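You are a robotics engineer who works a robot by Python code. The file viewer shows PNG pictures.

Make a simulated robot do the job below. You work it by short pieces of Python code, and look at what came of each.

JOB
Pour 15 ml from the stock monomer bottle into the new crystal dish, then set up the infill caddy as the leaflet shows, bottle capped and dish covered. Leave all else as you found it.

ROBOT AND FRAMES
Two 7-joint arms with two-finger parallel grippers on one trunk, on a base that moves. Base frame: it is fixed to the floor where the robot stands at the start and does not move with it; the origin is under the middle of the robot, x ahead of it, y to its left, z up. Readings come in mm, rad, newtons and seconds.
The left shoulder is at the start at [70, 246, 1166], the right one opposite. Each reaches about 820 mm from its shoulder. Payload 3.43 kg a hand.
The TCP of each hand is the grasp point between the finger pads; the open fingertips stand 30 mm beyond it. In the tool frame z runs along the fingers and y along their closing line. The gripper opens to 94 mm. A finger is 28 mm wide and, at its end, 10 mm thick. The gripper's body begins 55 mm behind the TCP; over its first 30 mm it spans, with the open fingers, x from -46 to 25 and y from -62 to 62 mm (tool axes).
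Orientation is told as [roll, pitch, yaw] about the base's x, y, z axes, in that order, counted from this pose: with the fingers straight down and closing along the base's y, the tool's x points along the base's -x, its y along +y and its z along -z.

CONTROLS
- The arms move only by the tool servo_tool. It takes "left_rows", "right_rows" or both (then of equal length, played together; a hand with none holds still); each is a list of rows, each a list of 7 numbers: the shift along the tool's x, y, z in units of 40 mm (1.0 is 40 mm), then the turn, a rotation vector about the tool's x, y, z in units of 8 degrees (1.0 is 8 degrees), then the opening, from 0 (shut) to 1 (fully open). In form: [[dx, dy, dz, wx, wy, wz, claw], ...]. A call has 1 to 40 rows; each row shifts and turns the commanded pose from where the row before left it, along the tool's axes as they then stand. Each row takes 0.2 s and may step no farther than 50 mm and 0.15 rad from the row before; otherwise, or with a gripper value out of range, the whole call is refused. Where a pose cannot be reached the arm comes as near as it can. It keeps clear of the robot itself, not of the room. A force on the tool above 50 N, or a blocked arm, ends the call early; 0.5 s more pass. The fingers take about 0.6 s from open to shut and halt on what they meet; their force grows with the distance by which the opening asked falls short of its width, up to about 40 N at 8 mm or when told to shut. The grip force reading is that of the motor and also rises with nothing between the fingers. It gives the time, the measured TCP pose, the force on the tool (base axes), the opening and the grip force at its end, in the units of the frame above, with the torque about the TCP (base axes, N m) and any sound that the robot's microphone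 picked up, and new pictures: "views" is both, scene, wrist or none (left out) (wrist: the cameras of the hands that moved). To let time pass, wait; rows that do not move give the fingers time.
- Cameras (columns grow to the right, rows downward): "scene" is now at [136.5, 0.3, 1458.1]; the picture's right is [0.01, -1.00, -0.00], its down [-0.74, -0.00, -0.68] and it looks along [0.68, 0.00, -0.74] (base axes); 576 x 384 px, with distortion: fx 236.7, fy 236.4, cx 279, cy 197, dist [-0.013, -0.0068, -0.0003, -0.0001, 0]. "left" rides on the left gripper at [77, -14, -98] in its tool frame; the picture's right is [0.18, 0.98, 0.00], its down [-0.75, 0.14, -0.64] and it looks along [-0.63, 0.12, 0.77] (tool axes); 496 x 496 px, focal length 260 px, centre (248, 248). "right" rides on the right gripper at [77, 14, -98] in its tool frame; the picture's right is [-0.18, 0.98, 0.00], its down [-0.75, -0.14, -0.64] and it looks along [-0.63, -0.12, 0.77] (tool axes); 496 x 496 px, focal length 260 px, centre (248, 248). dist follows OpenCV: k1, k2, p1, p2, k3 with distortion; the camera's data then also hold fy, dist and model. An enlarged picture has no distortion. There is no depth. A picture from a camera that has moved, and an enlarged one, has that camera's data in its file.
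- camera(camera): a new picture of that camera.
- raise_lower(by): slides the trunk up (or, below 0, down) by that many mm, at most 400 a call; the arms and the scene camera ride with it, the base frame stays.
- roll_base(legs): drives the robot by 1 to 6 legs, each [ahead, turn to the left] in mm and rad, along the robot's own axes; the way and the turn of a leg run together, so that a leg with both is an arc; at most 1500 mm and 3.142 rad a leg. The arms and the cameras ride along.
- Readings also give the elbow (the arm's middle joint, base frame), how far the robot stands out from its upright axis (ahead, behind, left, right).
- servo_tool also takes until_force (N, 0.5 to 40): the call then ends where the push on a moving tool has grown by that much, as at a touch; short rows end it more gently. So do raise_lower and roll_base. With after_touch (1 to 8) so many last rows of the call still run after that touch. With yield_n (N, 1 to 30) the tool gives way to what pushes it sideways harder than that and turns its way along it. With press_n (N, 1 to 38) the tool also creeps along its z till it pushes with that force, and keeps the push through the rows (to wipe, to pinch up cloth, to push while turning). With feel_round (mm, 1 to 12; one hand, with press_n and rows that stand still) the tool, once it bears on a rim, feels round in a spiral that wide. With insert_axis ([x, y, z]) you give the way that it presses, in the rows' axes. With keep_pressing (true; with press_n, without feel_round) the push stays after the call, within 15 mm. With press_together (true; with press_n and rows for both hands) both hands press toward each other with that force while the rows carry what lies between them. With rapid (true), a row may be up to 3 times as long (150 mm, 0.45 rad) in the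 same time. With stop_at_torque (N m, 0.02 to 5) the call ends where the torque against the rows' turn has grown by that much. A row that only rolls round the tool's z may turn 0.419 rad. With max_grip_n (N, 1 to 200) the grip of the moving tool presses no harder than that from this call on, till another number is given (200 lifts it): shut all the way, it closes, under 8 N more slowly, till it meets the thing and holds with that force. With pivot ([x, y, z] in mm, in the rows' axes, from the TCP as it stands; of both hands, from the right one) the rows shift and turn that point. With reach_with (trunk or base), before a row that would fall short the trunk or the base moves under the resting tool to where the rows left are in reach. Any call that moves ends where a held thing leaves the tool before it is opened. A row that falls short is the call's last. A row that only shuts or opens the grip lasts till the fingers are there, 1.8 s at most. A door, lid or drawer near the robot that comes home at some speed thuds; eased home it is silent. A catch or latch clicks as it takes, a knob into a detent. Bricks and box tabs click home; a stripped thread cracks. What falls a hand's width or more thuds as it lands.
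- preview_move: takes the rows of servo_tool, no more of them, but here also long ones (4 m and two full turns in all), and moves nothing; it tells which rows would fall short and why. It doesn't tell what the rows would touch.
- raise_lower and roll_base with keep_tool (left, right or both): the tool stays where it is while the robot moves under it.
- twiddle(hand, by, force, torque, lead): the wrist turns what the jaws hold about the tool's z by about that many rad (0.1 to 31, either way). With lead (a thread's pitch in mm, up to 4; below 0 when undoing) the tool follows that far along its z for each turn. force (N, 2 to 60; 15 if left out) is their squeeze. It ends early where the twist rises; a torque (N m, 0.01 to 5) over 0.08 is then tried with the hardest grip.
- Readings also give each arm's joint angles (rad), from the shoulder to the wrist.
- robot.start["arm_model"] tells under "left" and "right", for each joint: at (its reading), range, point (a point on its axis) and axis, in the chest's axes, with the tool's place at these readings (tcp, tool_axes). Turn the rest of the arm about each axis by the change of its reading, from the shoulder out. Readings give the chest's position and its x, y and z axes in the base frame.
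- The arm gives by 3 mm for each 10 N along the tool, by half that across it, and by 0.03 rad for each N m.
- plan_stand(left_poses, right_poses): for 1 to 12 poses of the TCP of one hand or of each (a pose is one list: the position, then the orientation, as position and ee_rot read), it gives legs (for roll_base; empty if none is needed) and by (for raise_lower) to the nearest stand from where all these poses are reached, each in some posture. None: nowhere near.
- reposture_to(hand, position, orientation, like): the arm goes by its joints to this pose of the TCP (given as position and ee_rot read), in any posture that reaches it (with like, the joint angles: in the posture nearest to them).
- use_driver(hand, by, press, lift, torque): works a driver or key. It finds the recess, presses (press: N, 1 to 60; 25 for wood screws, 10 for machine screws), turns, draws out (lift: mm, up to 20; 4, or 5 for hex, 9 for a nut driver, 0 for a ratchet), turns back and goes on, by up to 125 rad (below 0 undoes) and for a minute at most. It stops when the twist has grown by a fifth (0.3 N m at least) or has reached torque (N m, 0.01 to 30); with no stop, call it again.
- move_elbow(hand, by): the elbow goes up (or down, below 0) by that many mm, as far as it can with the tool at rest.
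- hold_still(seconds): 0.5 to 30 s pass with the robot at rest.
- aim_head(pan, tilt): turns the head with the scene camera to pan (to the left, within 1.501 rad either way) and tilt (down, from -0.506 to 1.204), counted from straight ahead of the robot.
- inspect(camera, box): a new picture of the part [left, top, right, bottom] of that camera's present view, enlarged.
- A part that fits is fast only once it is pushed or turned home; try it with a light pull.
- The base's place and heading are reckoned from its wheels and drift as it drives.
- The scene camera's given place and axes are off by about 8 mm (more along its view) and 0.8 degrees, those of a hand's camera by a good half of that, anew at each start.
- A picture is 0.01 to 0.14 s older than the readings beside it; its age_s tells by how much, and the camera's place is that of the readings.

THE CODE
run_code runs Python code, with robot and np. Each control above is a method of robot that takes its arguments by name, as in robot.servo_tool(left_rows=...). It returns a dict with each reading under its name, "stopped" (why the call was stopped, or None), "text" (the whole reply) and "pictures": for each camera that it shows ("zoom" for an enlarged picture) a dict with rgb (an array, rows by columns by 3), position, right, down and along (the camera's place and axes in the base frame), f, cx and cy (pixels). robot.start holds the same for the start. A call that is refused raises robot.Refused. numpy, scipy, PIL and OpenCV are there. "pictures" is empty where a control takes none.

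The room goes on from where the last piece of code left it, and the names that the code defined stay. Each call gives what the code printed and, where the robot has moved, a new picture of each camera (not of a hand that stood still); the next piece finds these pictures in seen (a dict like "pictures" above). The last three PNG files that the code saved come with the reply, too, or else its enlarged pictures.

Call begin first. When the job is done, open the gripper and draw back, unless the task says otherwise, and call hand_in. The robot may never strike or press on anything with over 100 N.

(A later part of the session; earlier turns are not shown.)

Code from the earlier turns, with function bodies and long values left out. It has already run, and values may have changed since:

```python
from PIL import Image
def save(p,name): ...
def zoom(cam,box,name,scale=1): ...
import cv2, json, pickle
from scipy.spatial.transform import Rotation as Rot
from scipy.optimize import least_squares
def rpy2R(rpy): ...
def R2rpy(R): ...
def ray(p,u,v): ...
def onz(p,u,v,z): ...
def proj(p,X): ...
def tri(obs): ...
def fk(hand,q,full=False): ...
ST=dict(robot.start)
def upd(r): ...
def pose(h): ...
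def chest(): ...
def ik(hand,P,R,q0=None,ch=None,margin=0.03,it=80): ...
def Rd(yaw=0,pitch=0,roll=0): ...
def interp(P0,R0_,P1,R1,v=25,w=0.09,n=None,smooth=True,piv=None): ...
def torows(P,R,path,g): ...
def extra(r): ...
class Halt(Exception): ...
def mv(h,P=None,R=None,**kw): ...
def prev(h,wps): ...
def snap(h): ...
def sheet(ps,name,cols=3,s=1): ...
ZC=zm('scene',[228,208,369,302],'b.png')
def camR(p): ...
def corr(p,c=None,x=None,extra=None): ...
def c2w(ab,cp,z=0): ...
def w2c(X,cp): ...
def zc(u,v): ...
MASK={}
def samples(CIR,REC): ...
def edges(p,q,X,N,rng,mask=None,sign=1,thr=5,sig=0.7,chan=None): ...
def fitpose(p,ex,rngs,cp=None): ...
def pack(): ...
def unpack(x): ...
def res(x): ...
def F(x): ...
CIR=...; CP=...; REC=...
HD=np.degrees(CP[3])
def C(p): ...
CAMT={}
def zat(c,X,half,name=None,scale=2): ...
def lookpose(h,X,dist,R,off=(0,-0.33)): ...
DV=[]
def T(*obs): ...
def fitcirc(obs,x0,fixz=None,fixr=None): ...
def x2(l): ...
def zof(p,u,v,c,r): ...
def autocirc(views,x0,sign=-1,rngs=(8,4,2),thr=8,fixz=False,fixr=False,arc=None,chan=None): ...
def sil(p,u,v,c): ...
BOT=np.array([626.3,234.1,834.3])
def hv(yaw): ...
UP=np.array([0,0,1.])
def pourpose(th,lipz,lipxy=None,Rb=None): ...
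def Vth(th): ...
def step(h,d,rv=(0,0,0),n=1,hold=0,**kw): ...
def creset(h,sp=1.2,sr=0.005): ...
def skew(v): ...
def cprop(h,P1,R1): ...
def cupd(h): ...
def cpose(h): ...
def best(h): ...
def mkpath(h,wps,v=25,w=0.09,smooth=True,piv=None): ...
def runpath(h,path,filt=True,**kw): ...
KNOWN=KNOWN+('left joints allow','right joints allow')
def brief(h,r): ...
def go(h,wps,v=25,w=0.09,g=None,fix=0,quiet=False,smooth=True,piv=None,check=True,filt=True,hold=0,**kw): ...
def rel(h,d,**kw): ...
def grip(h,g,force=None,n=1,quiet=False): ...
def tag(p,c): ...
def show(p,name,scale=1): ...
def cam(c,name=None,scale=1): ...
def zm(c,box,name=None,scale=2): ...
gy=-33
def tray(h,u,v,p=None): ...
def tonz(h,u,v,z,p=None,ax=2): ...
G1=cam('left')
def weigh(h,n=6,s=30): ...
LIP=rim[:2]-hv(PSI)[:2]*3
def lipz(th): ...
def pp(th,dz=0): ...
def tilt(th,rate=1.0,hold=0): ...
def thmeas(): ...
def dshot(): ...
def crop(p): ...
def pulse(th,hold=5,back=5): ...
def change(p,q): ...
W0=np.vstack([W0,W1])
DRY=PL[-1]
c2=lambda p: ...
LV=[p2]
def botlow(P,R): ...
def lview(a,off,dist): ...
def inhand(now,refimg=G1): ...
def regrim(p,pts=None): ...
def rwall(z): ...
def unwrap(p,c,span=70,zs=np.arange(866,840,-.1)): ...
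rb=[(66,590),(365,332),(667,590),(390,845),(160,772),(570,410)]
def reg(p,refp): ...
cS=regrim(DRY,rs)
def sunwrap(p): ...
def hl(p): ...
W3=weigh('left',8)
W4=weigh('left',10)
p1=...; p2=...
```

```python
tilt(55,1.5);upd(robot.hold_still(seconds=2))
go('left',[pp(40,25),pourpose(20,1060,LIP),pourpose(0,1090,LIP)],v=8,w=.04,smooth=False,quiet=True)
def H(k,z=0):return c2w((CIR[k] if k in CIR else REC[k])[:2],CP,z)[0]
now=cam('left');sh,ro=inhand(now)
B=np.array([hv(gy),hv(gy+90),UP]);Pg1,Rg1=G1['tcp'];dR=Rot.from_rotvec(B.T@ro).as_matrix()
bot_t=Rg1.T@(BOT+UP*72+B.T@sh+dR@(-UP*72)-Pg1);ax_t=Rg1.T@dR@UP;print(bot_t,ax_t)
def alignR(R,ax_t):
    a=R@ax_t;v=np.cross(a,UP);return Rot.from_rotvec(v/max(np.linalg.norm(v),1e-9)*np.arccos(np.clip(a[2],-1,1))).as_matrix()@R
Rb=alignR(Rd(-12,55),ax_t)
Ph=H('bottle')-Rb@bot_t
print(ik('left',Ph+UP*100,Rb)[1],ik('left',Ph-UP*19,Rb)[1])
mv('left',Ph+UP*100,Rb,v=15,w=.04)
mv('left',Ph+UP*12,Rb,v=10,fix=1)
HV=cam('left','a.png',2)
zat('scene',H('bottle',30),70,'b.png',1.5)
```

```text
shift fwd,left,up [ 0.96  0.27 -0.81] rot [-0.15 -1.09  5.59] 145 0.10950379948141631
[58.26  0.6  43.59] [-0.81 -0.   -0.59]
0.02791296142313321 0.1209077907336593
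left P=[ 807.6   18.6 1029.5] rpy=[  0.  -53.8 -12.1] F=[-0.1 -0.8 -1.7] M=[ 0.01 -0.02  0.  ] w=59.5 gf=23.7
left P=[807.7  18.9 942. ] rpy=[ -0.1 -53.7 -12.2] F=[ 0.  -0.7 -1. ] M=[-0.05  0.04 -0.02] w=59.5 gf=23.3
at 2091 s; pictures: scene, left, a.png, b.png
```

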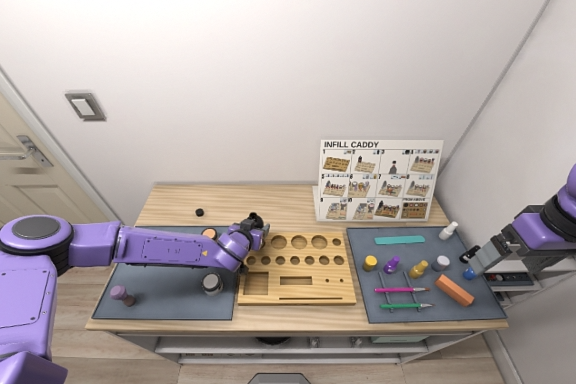

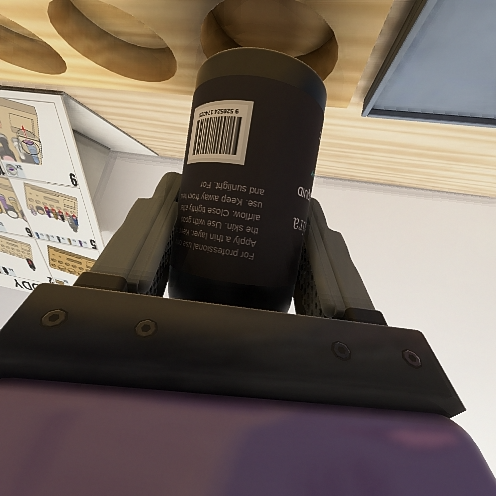

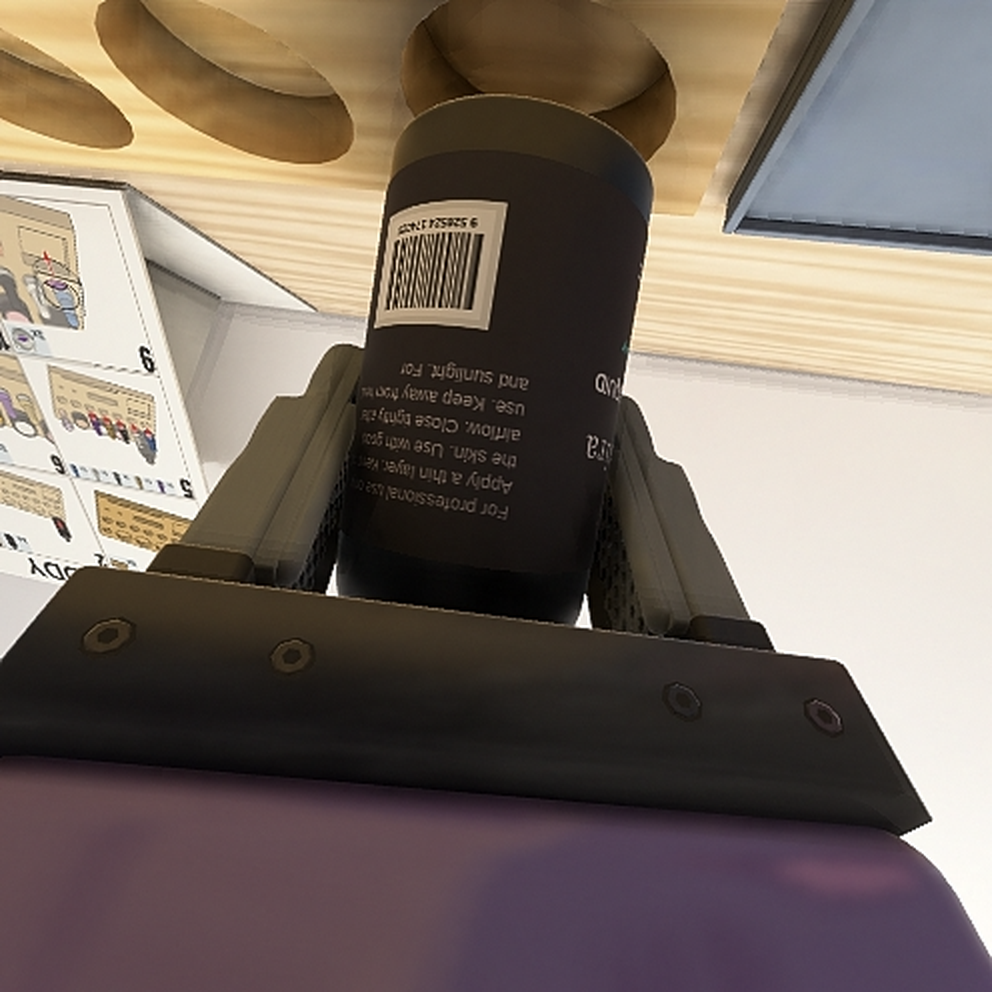

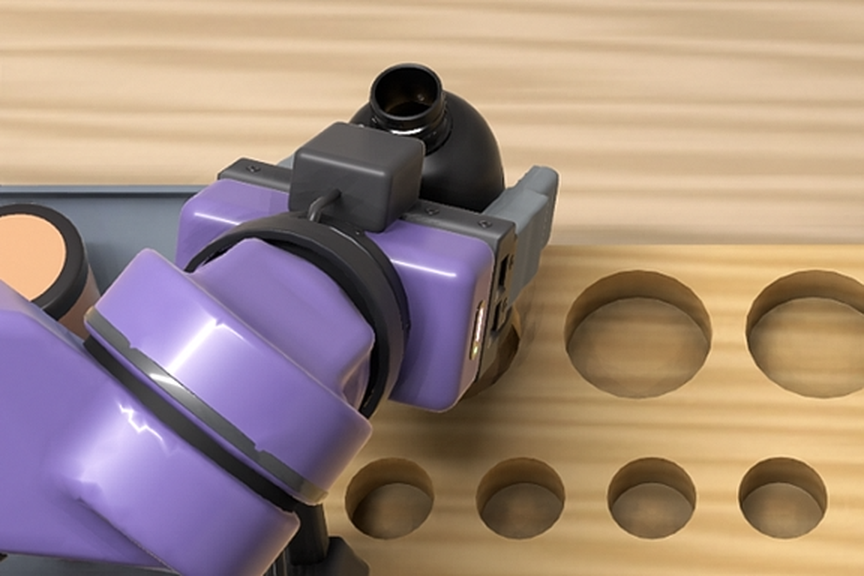

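```python
def circ3(c,r,n=120):
    t=np.linspace(0,2*np.pi,n);return np.array(c[:3])+r*np.stack([np.cos(t),np.sin(t),0*t],1)
def overlay(p,curves,name,scale=2,crop=None):
    q=corr(p);im=cv2.resize(p['rgb'],None,fx=scale,fy=scale,interpolation=cv2.INTER_CUBIC);cols=[(255,0,0),(0,255,0),(0,200,255),(255,255,0),(255,0,255)]
    for i,cv_ in enumerate(curves):
        for u,v in proj(q,cv_)*scale-.5:cv2.circle(im,(int(round(u)),int(round(v))),1,cols[i%5],-1)
    if crop:im=im[int(crop[1]*scale):int(crop[3]*scale),int(crop[0]*scale):int(crop[2]*scale)]
    if name:Image.fromarray(im).save(name)
    return im
def caddyshift(p,keys,rngs=(5,3,2),mask=None,freez=True,thr=5):
    "apparent shift of the caddy in this picture (model + shift = seen)"
    ab,n2=samples({k:CIR[k] for k in keys if k in CIR},{k:REC[k] for k in keys if k in REC});X=c2w(ab,CP);N=c2w(ab+n2,CP)-X;q=corr(p);x=np.zeros(3)
    if mask is None and abs(p['f']-260.2)<1:mask=MASK[p['cam']]
    for rng in rngs:
        ok,e,n=edges(p,q,X+x,N,rng,mask,thr=thr)
        s=least_squares(lambda y:np.r_[((proj(q,X[ok]+y)-e[ok])*n[ok]).sum(1),y*np.array([.05,.05,.3 if freez else 30])],x,loss='cauchy',f_scale=.4);x=s.x
    print('caddy seen shifted by',x,int(ok.sum()),np.median(np.abs(s.fun)).round(2));return x
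m=MASK['left'].copy();cv2.fillPoly(m,[np.array([(193,80),(205,55),(250,44),(300,52),(330,85),(320,300),(170,300)])],1)
sh_=caddyshift(HV,['bottle','pink','whitejar'],mask=m)
P,R=HV['tcp'];bc=P+R@bot_t;print(bc,H('bottle')+sh_)
lab=fitcirc([(HV,[(388,190),(415,165),(480,150),(560,160),(620,192),(647,220)])],[bc[0],bc[1],bc[2]+9,29.3],fixr=29.3)
print([sil(HV,u,v,bc) for u,v in[(393,170),(365,345),(340,540),(653,195),(630,360)]])
overlay(HV,[circ3(H('bottle')+sh_,30.3),circ3(bc,27.5),circ3(bc+UP*9,29.3)],'a.png',4,(130,0,380,140));
```

```text
caddy seen shifted by [-1.   -0.84  0.94] 40 0.15
[808.42  19.34 869.28] [807.52  17.84 858.35]
circle [807.35  17.89 884.91  29.3 ] rms 0.34
[array([ 30.85, 879.9 ]), array([ 31.35, 917.27]), array([ 30.63, 960.26]), array([ 27.02, 874.64]), array([ 28.21, 910.67])]
at 2091 s; pictures: a.png
```

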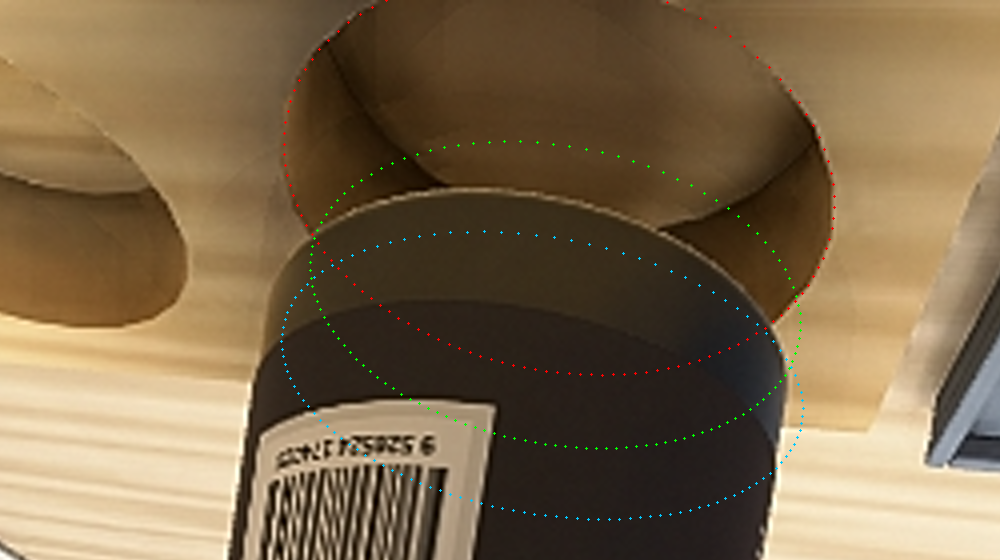

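```python
r=rel('left',[0,0,-26],v=3,until_force=4,smooth=False)
if not r['stopped']:
    r=rel('left',[0,0,-12],v=1.5,until_force=3,smooth=False)
upd(robot.hold_still(seconds=1));print(brief('left',ST))
zat('scene',H('bottle',30),70,'b.png',1)
```

```text
left P=[807.2  18.6 916.4] rpy=[  0.  -53.6 -12.1] F=[ 0.7  0.2 -0.7] M=[-0.03  0.01  0.01] w=59.5 gf=23.7
left P=[806.9  18.5 906.2] rpy=[  0.1 -53.6 -12.3] F=[-1.   0.4  0.2] M=[ 0.03 -0.02 -0.02] w=59.5 gf=23.4 STOP stopped in row 8 (left hand): the force on the tool changed by as much as was asked; the commanded pose now lies on the row's line, as far along as the tool got | stopped in row 8 (left hand): the force on the tool changed by as much as was asked; the commanded pose now lies on the row's line, as far along as the tool got
left P=[806.9  18.5 906.2] rpy=[  0.1 -53.6 -12.3] F=[-0.01  0.23  0.47] M=[ 0.06 -0.05  0.02] w=59.5 gf=23.6
at 2097 s; pictures: scene, left, b.png
```

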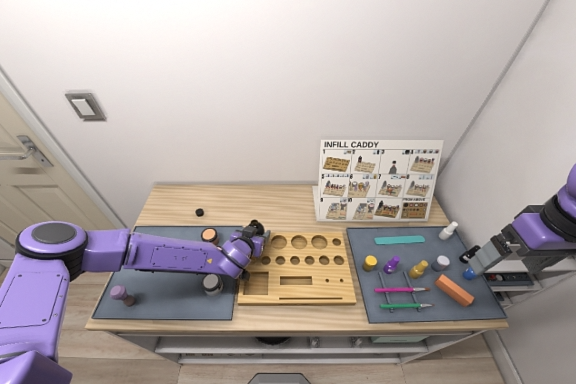

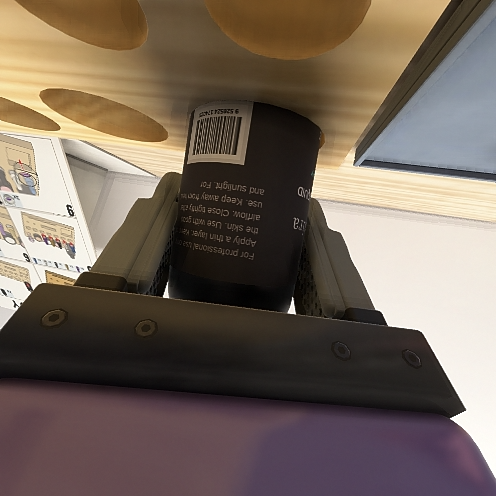

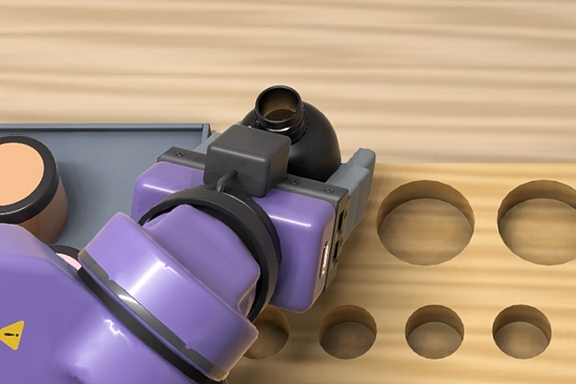

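```python
def extra(r):
    L=[l for l in r['text'].split('\n') if l and not l.startswith(KNOWN) and not (r['stopped'] and l in r['stopped'])]
    return (' | '+' | '.join(L)) if L else ''
_b=brief
def brief(h,r):return _b(h,r).replace('; the commanded pose now lies on the row\'s line, as far along as the tool got','')
grip('left',0.85,quiet=True);grip('left',1,quiet=True)
P,R=cpose('left')
go('left',[(P-hv(-12)*25+UP*25,None),(P-hv(-12)*35+UP*140,None)],v=14,quiet=True)
FV=[]
for i,(a,dist) in enumerate([((HD,-20,0),270),((HD,14,0),280)]):
    R=Rd(*a);P=lookpose('left',[743.5,403.5,858],dist,R)
    if i==0:mv('left',[760,300,1060],R,quiet=True)
    mv('left',P,R,quiet=True);FV.append(zat('left',[743.5,403.5,862],48,'ab'[i]+'.png'))
zat('left',[743.5,403.5,850],130,'c.png')
```

```text
at 2111 s; pictures: scene, left, a.png, b.png, c.png
```

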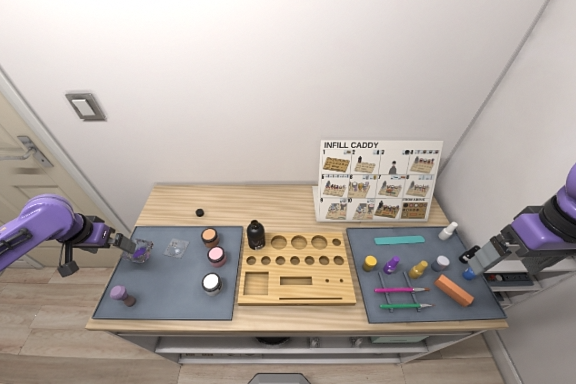

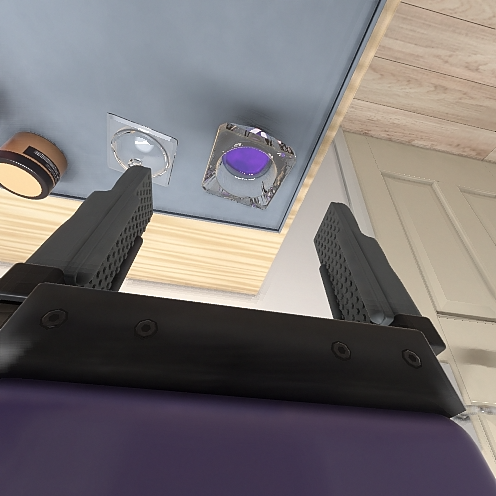

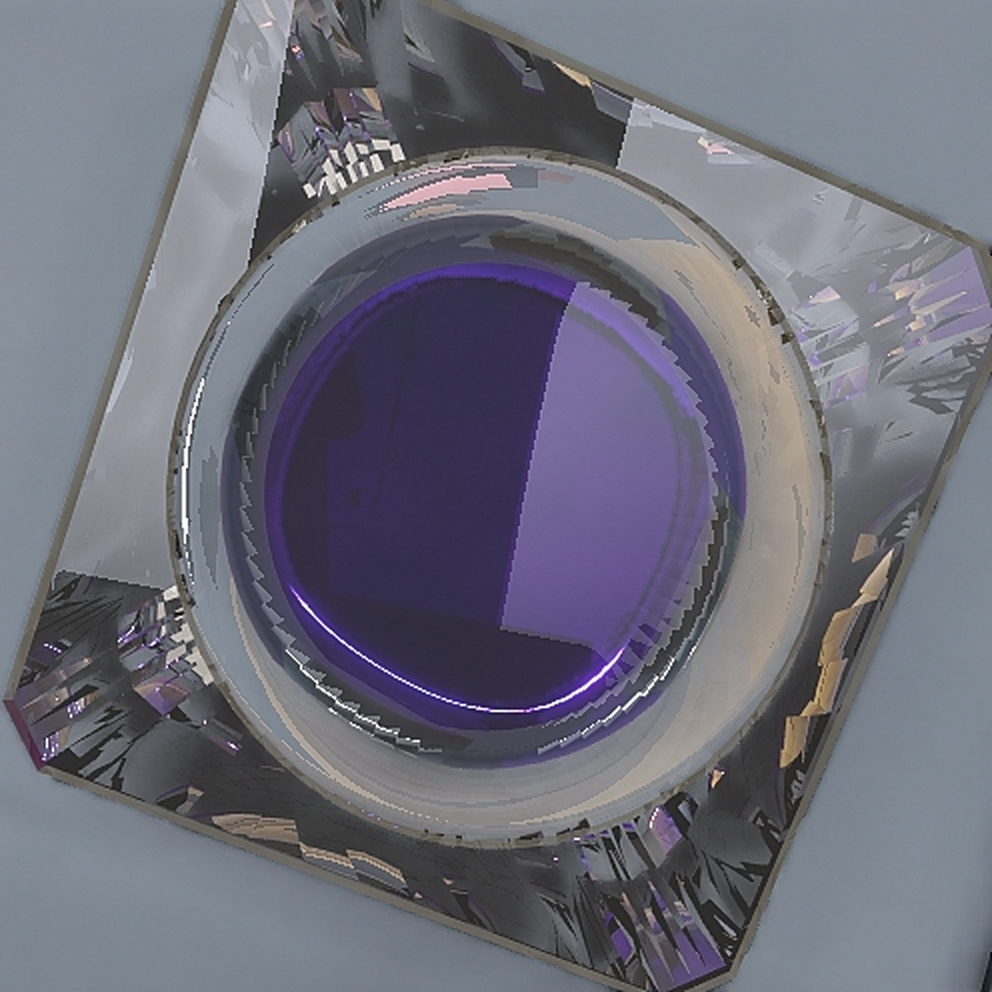

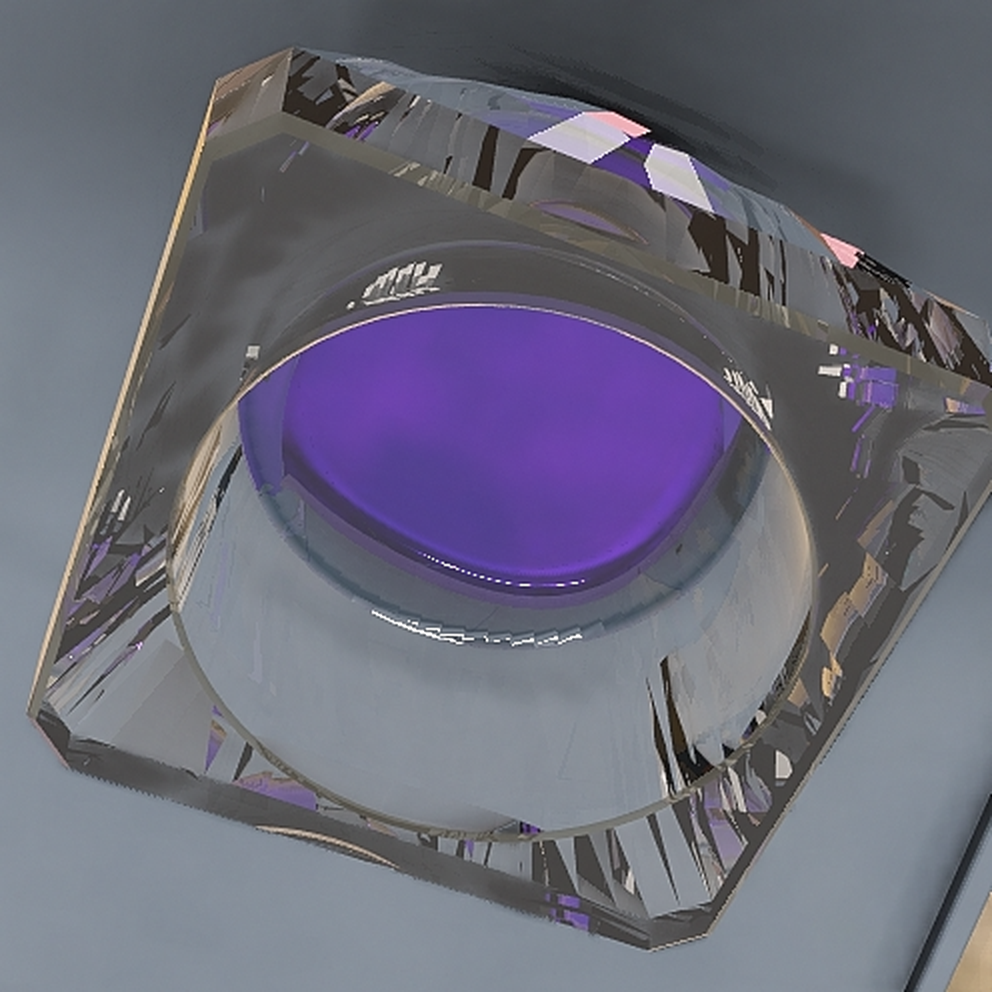

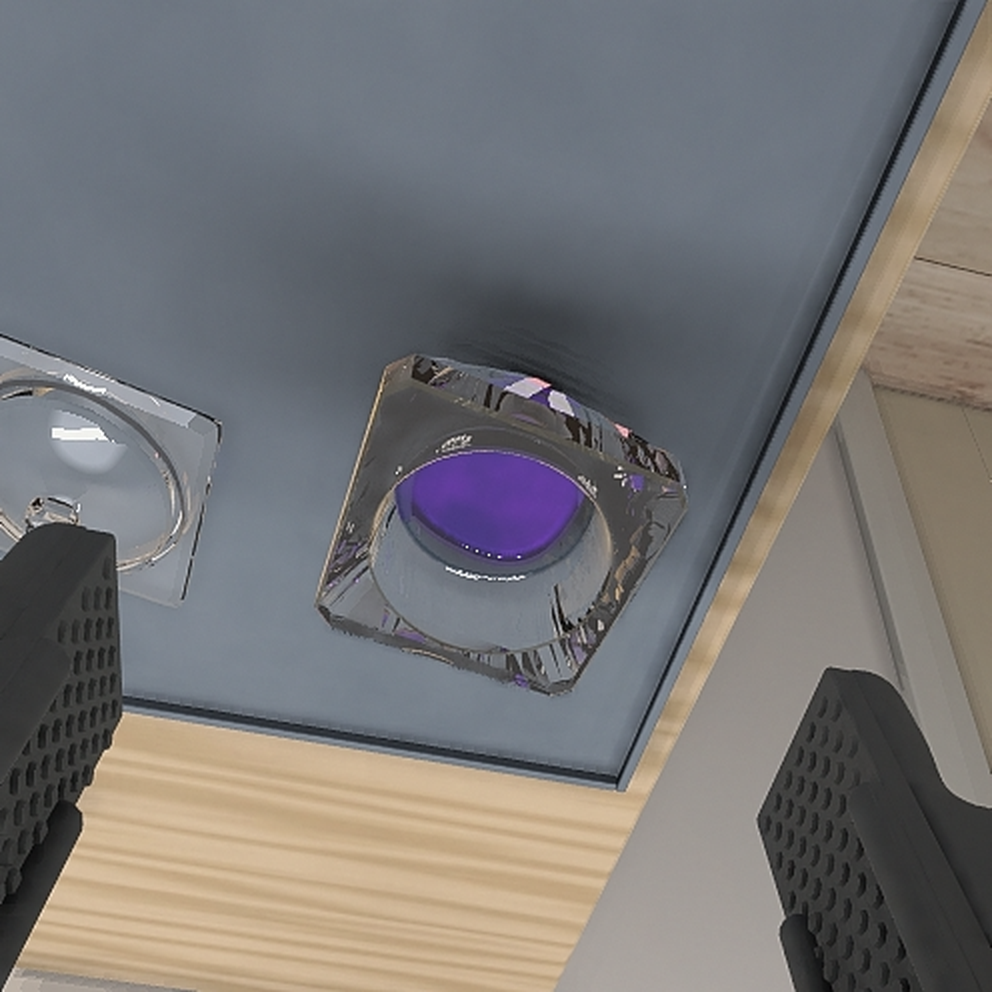

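```python
ra=[(171,490),(490,151),(828,500),(510,843),(270,250),(740,265),(265,735),(745,735)]
rb_=[(171,570),(490,305),(815,580),(500,837),(260,750),(720,777),(700,362),(270,365)]
ea=[(221,480),(480,214),(746,490),(490,768),(300,295),(660,285),(298,683),(680,682)]
eb=[(240,420),(262,500),(320,575),(400,625),(500,646),(600,634),(690,585),(750,510),(770,450)]
ca=regrim(FV[0],ra);cb=regrim(FV[1],rb_);print(ca,cb)
f=lambda x:[np.linalg.norm(onz(corr(p),u/2,v/2,x[0])[:2]-c)-x[1] for p,c,e in((FV[0],ca,ea),(FV[1],cb,eb)) for u,v in e]
s=least_squares(f,[855,25]);print(s.x,s.fun)
# dry floor: inner line of the purple meniscus
fa=[(206,400),(380,187),(580,390),(405,604)];fb=[(300,560),(420,590)]
c0=regrim(DV[0],[(80,380),(385,52),(709,400),(410,724),(165,152),(622,150),(600,650),(165,620)]);c1_=regrim(DV[1],rb)
for z in(843,845,847):print(z,[round(np.linalg.norm(onz(corr(DV[0]),u/2,v/2,z)[:2]-c0),1) for u,v in fa],[round(np.linalg.norm(onz(corr(DV[1]),u/2,v/2,z)[:2]-c1_),1) for u,v in[(190,470),(300,560),(420,595),(540,540)]])
z,r_=s.x
for zf in(845,846,847):
    h=z-1-zf;print(zf,np.pi*h*(22.3**2+22.3*r_+r_**2)/3/1000)
```

```text
[744.22 403.23] [741.88 403.49]
[853.53  26.25] [ 0.21  0.2  -0.09 -0.02  0.12  0.12 -0.2   0.39  0.03  0.09  0.15  0.24  0.05 -0.05 -0.38 -0.49 -0.39]
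843 [np.float64(20.6), np.float64(21.7), np.float64(20.5), np.float64(21.2)] [np.float64(23.7), np.float64(21.7), np.float64(23.3), np.float64(22.7)]
845 [np.float64(20.4), np.float64(21.5), np.float64(20.3), np.float64(21.0)] [np.float64(23.0), np.float64(20.4), np.float64(21.9), np.float64(21.9)]
847 [np.float64(20.3), np.float64(21.4), np.float64(20.2), np.float64(20.9)] [np.float64(22.3), np.float64(19.1), np.float64(20.5), np.float64(21.0)]
845 13.97861154509266
846 12.123064810657597
847 10.267518076222533
at 2111 s; pictures: none, as the robot has not moved
```

```python
Rb2=Rd(-12,55);Pb2=np.array([807.4,18.4,908.0])
mv('left',[740,250,1070],Rd(-10,30),quiet=True)
go('left',[(Pb2-hv(-12)*35+UP*130,Rb2),(Pb2-hv(-12)*25+UP*25,Rb2)],v=20,quiet=True)
mv('left',Pb2,Rb2,v=8,fix=1)
grip('left',0,30,n=2)
G2=cam('left')
rel('left',[0,0,30],v=4)
rel('left',[0,0,80],v=14,quiet=True)
W5=weigh('left',10)
```

```text
left P=[807.3  18.2 907.8] rpy=[ -0.1 -55.1 -11.9] F=[-0.3 -0.3  0.7] M=[ 0.01 -0.02  0.03] w=93.5 gf=0.1
left P=[807.6  18.5 908.2] rpy=[  0.2 -54.9 -12. ] F=[ 0.01 -0.23  0.13] M=[ 0.02  0.05 -0.01] w=59.6 gf=27.1
left P=[807.4  18.8 938. ] rpy=[ -0.1 -55.1 -11.9] F=[ 0.   1.  -0.9] M=[ 0.   -0.02  0.01] w=59.6 gf=27.5
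Fz [-1.21 -1.22 -1.19 -1.24 -1.2  -1.24 -1.18 -1.26 -1.17 -1.18] mean [-0.003, 0.01, -1.209] se 0.0096
at 2427 s; pictures: scene, left
```

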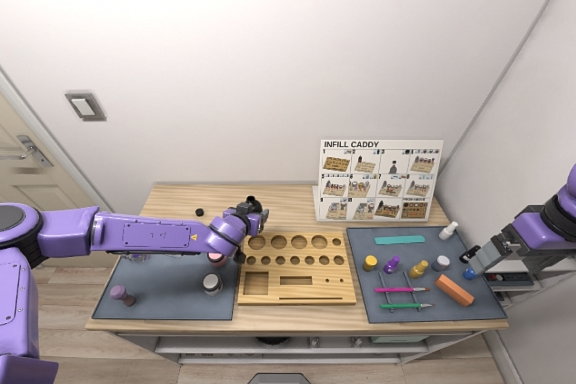

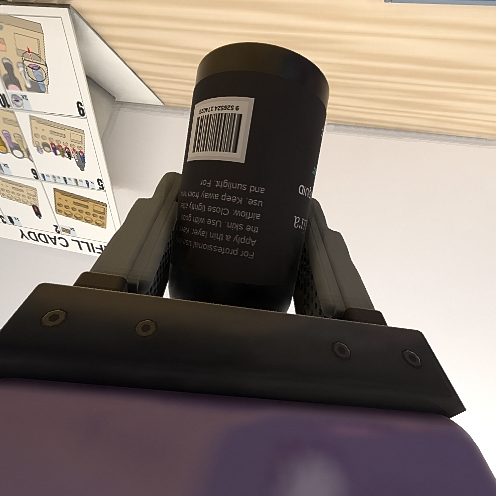

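```python
W5=np.vstack([W5,weigh('left',12)])
w0=W0[:,2].mean();print(w0,len(W0),(W5[:,2].mean()-w0)/9.81*1000,'g', 'sd per sample',np.r_[W0[:,2]-w0,W5[:,2]-W5[:,2].mean()].std())
```

```text
Fz [-1.16 -1.18 -1.17 -1.21 -1.19 -1.16 -1.23 -1.2  -1.19 -1.26 -1.19 -1.2 ] mean [0.0025, -0.0008, -1.195] se 0.0083
-1.3400000000000003 18 14.13214715967012 g sd per sample 0.028486440155401537
at 2787 s; pictures: scene
```

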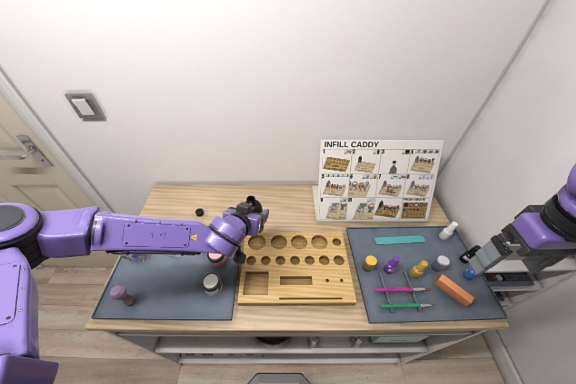

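```python
mv('left',Pb2+UP*28,Rb2,v=12,fix=1,quiet=True)
r=rel('left',[0,0,-24],v=3,until_force=4,smooth=False)
if not r['stopped']:r=rel('left',[0,0,-8],v=1.5,until_force=3,smooth=False)
assert best('left')[0][2]<911
grip('left',0.85,quiet=True);grip('left',1,quiet=True)
P,R=cpose('left')
go('left',[(P-hv(-12)*25+UP*25,None),(P-hv(-12)*35+UP*150,None)],v=14,quiet=True)
m0=np.array([807.5,18.4,973.]);MV2=[]
for a in((-10,5),(-80,5)):
    R=Rd(*a);P=lookpose('left',m0,185,R);print(P)
    mv('left',P,R,quiet=True,fix=1);MV2.append(zat('left',m0,20))
sheet([np.clip(255*(p['rgb']/255.)**0.6,0,255).astype(np.uint8) for p in MV2],'a.png',2)
```

```text
left P=[807.4  18.4 912. ] rpy=[ -0.1 -55.2 -11.9] F=[ 2.   0.7 -1. ] M=[-0.01 -0.09  0.02] w=59.5 gf=27.1
left P=[807.2  18.8 907.9] rpy=[  0.1 -55.1 -12. ] F=[ 0.5  0.1 -0.4] M=[-0.01 -0.06 -0.02] w=59.5 gf=27.8 STOP stopped in row 6 (left hand): the force on the tool changed by as much as was asked
[ 807.77   14.8  1049.91]
[ 804.21   16.92 1049.91]
at 2807 s; pictures: scene, left, a.png
```

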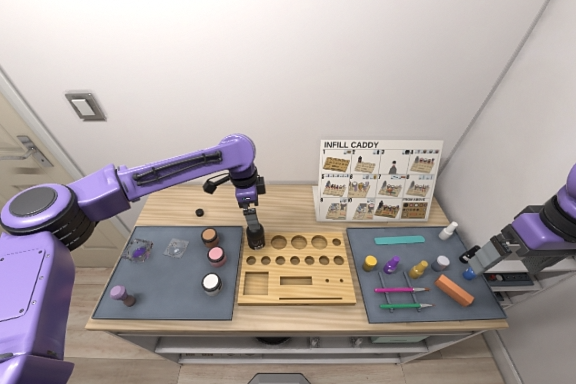

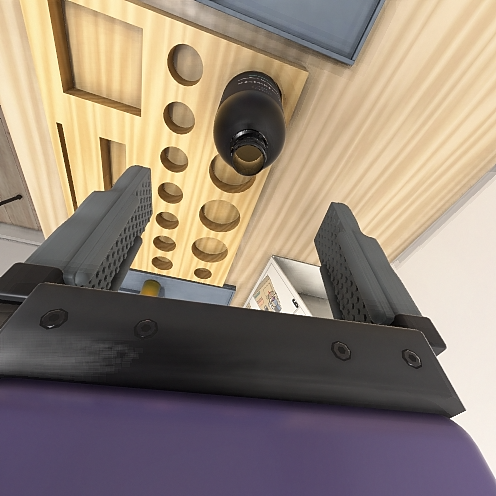

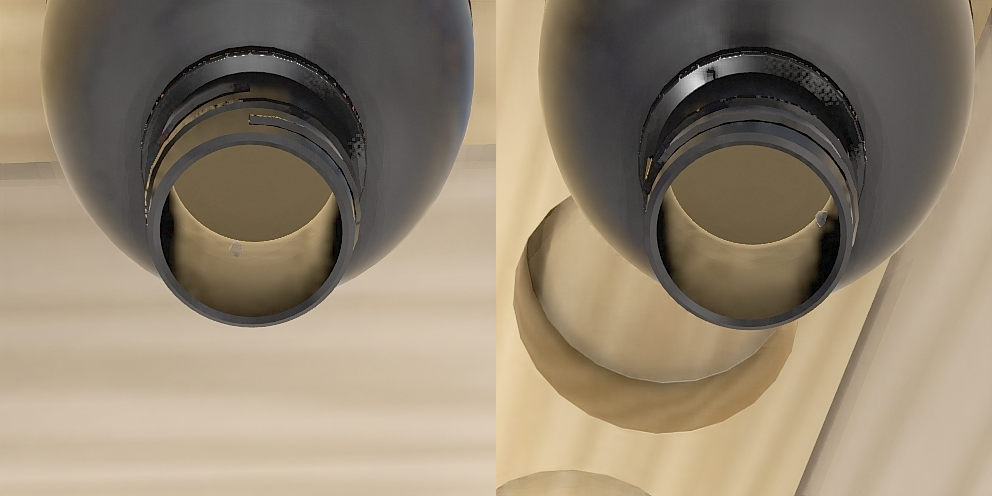

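```python
M2=fitcirc([(MV2[0],x2([(151,232),(349,232),(250,137),(250,324)])),(MV2[1],x2([(648-496,234),(847-496,234),(748-496,137),(748-496,326)]))],[807,18,973,11.4])
mv('left',[860,200,1040],Rd(HD,0),quiet=True)
grip('left',0,20,n=3);grip('right',0,20,n=3)
FL=zm('left',[190,140,310,260]);FR=zm('right',[190,140,310,260])
sheet([np.clip(255*(p['rgb']/255.)**0.7,0,255).astype(np.uint8) for p in (FL,FR)],'a.png',2,1.5)
for z in(826,829,832,835):print(z,w2c(onz(corr(ZC),560/2,708/2,z),CP)[0]-w2c(onz(corr(ZC),560/2,679/2,857.4),CP)[0])
```

```text
circle [807.73  18.56 969.41  11.46] rms 0.22
left P=[ 860.2  200.1 1039.5] rpy=[0.  0.2 3.8] F=[-0.05  0.05 -0.06] M=[-0.01  0.05  0.01] w=0.0 gf=23.1
right P=[ 601.9 -481.7 1184.4] rpy=[ 0.1 -0.1  3.8] F=[0.11 0.05 0.19] M=[0.02 0.02 0.  ] w=0.0 gf=23.6
826 2.2300246308161746
829 1.1562805948122161
832 0.08253655880827182
835 -0.9912074771956867
at 2821 s; pictures: scene, right, left, a.png
```

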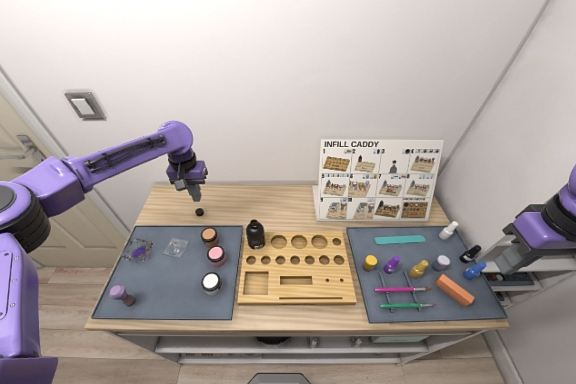

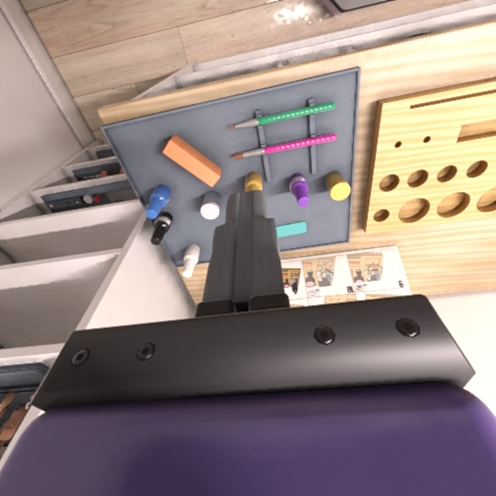

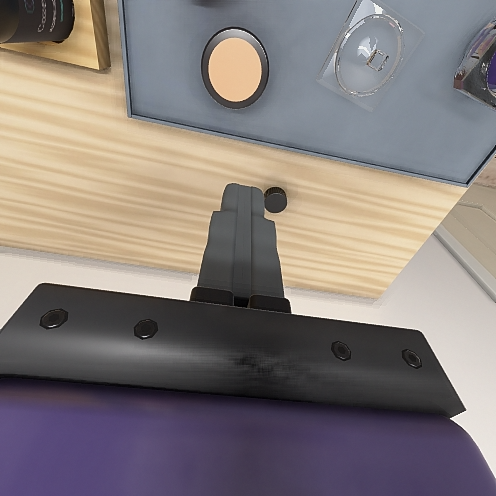

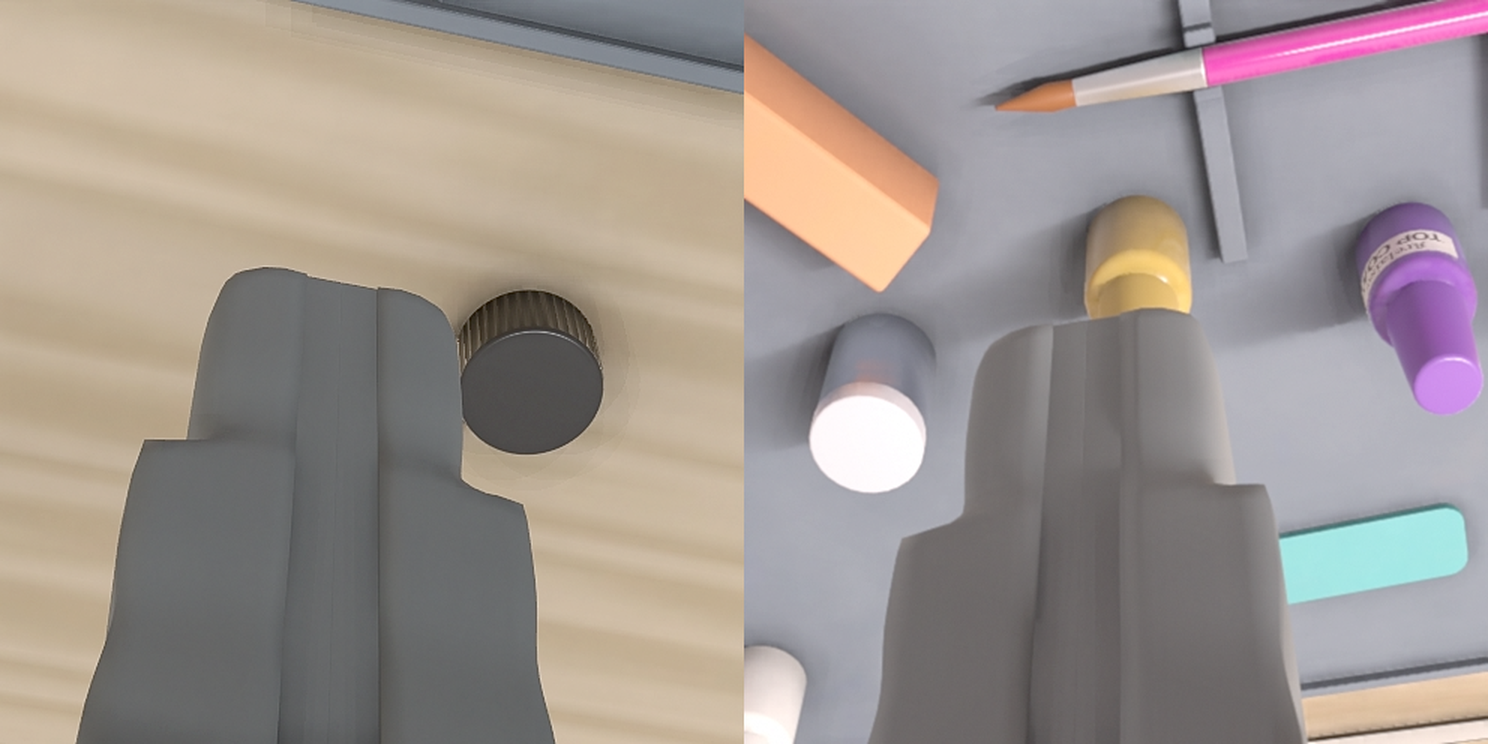

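```python
print(tonz('left',342/1.5,283/1.5,30,FL),tonz('left',328/1.5,700/1.5,14,FL,ax=0),tonz('right',343/1.5,321/1.5,30,FR),tonz('right',(1078-744)/1.5,700/1.5,14,FR,ax=0))
grip('right',1,quiet=True)
Rk=Rd(0,0)
mv('left',[938,260,915],Rk,g=0.65,fix=1)
K3=zat('left',[938,260,840],25)
mv('left',[938,260,900],Rd(-90,0),fix=1)
K4=zat('left',[938,260,840],25)
sheet([K3,K4],'a.png',2)
```

```text
[13.25  1.17 30.  ] [ 14.     1.02 -24.42] [13.75  0.42 30.  ] [ 14.     0.62 -19.91]
  [left off its command by [-15.7 -11.3  20.9] [-0.06  0.17  0.63] ]
left P=[922.3 248.7 935.9] rpy=[-0.1  0.2  0.6] F=[-0.1  0.4  0.3] M=[-0.01  0.01  0.  ] w=60.9 gf=0.0 | left hand out of reach, approached as far as the arm can: row 8 (row 8: the arm is stretched; short by 7.0 mm and 0.0 rad)
Traceback (most recent call last):
  File "code59", line 5, in <module>
    mv('left',[938,260,915],Rk,g=0.65,fix=1)
    ~~^^^^^^^^^^^^^^^^^^^^^^^^^^^^^^^^^^^^^^
  File "code8", line 53, in mv
    def mv(h,P=None,R=None,**kw): return go(h,[(P,R)],**kw)
                                         ~~^^^^^^^^^^^^^^^^
  File "code29", line 47, in go
    if check and not r['ok'] and not any(k in kw for k in('until_force','stop_at_torque')):raise Halt('move fell short')
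                                                                                           ^^^^^^^^^^^^^^^^^^^^^^^^^^^^^
Halt: move fell short
at 2824 s; pictures: scene, right, left
```

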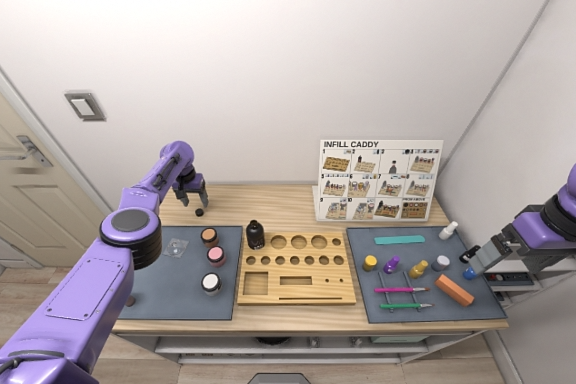

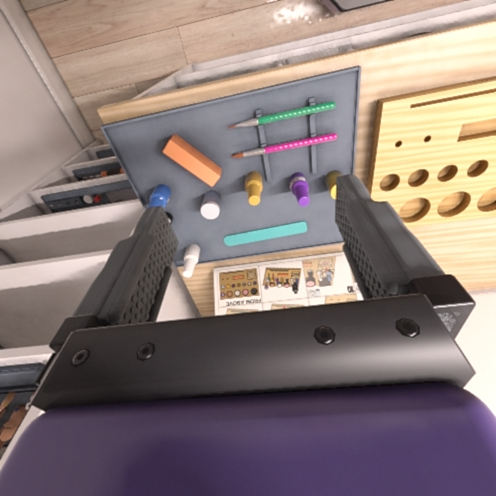

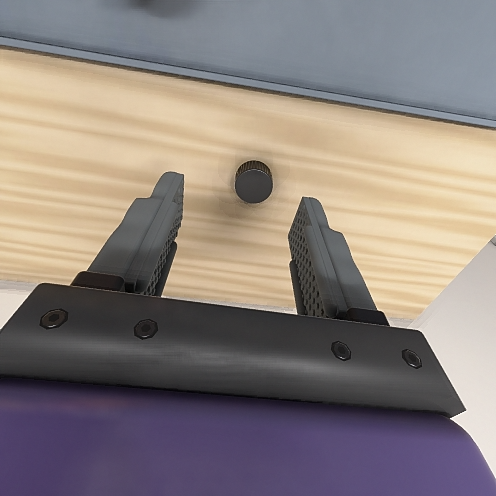

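```python
rel('left',[-60,0,110],quiet=True)
for h in('left','right'):
    upd(robot.hold_still(seconds=.5));p=cam(h);P,R=p['tcp'];q=corr(p);CAMT[h]=(R.T@(q['position']-P),R.T@camR(q));print(h,CAMT[h][0],R.T@(p['position']-P))
print(tonz('left',342/1.5,283/1.5,30,FL),tonz('left',328/1.5,700/1.5,14,FL,ax=0),tonz('right',343/1.5,321/1.5,30,FR),tonz('right',(1078-744)/1.5,700/1.5,14,FR,ax=0))
mv('right',[600,-480,1150],None,quiet=True)
r=upd(robot.raise_lower(by=-100,keep_tool='both'));print(r['stopped'],ST['chest position']);creset('left');creset('right')
for pt in(10,15,20):print(pt,ik('left',np.array([938,260,836])-Rd(8,pt)[:,2]*30,Rd(8,pt),margin=.1)[:3])
```

```text
left [ 75.7  -10.53 -94.33] [ 77.27 -14.67 -97.29]
right [ 79.22  15.38 -95.98] [ 76.49  14.86 -97.25]
[14.21 -0.5  30.  ] [ 14.    -0.57 -22.88] [13.45  0.76 30.  ] [ 14.     1.04 -20.28]
None [262.7, -92.0, 1153.8]
10 (array([ 1.55,  0.49,  1.21,  0.78, -1.  , -1.33,  0.73]), np.float64(0.04469201845575769), np.float64(7.098566430655013e-05))
15 (array([ 1.57,  0.58,  1.18,  0.95, -1.13, -1.2 ,  0.79]), np.float64(0.0600265846955176), np.float64(0.00010047065084136365))
20 (array([ 1.59,  0.65,  1.16,  1.09, -1.26, -1.09,  0.86]), np.float64(0.09991874131553996), np.float64(0.0001976406224594301))
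at 2831 s; pictures: scene, right, left
```

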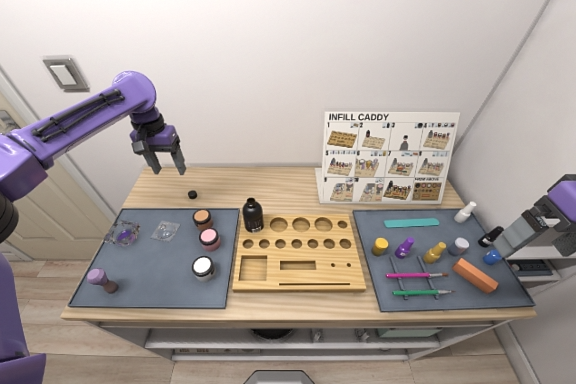

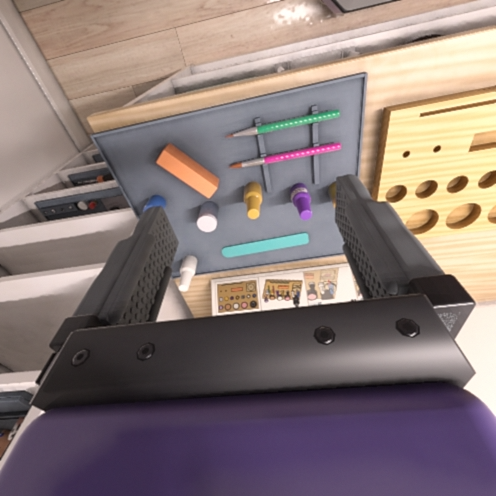

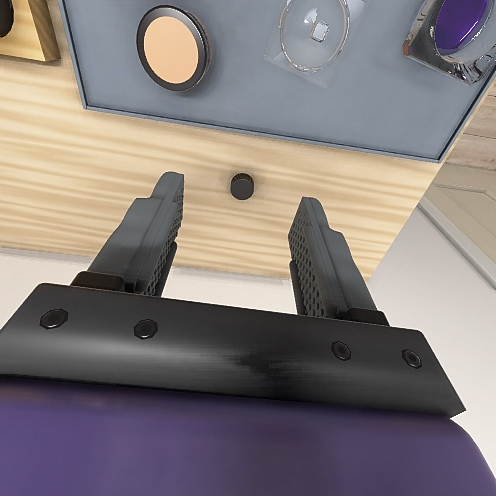

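```python
Rk=Rd(8,12);tipP=lambda X,R:np.array(X,float)-R[:,2]*30
mv('left',tipP([930,260,875],Rk),Rk,g=0.6,fix=1)
K3=zat('left',[938,260,840],25)
mv('left',tipP([880,255,880],Rd(8,35)),Rd(8,35),fix=1)
K4=zat('left',[938,260,840],25)
sheet([K3,K4],'a.png',2)
```

```text
left P=[923.7 259.2 904.5] rpy=[ -0.2 -11.9   8.1] F=[ 0.  -0.2  0.2] M=[-0.01  0.02  0.  ] w=55.9 gf=0.1
left P=[862.6 252.6 904.4] rpy=[ -0.1 -35.1   8.3] F=[ 0.2  0.8 -0.2] M=[-0.03  0.02  0.01] w=55.9 gf=0.1
at 2836 s; pictures: scene, left, a.png
```

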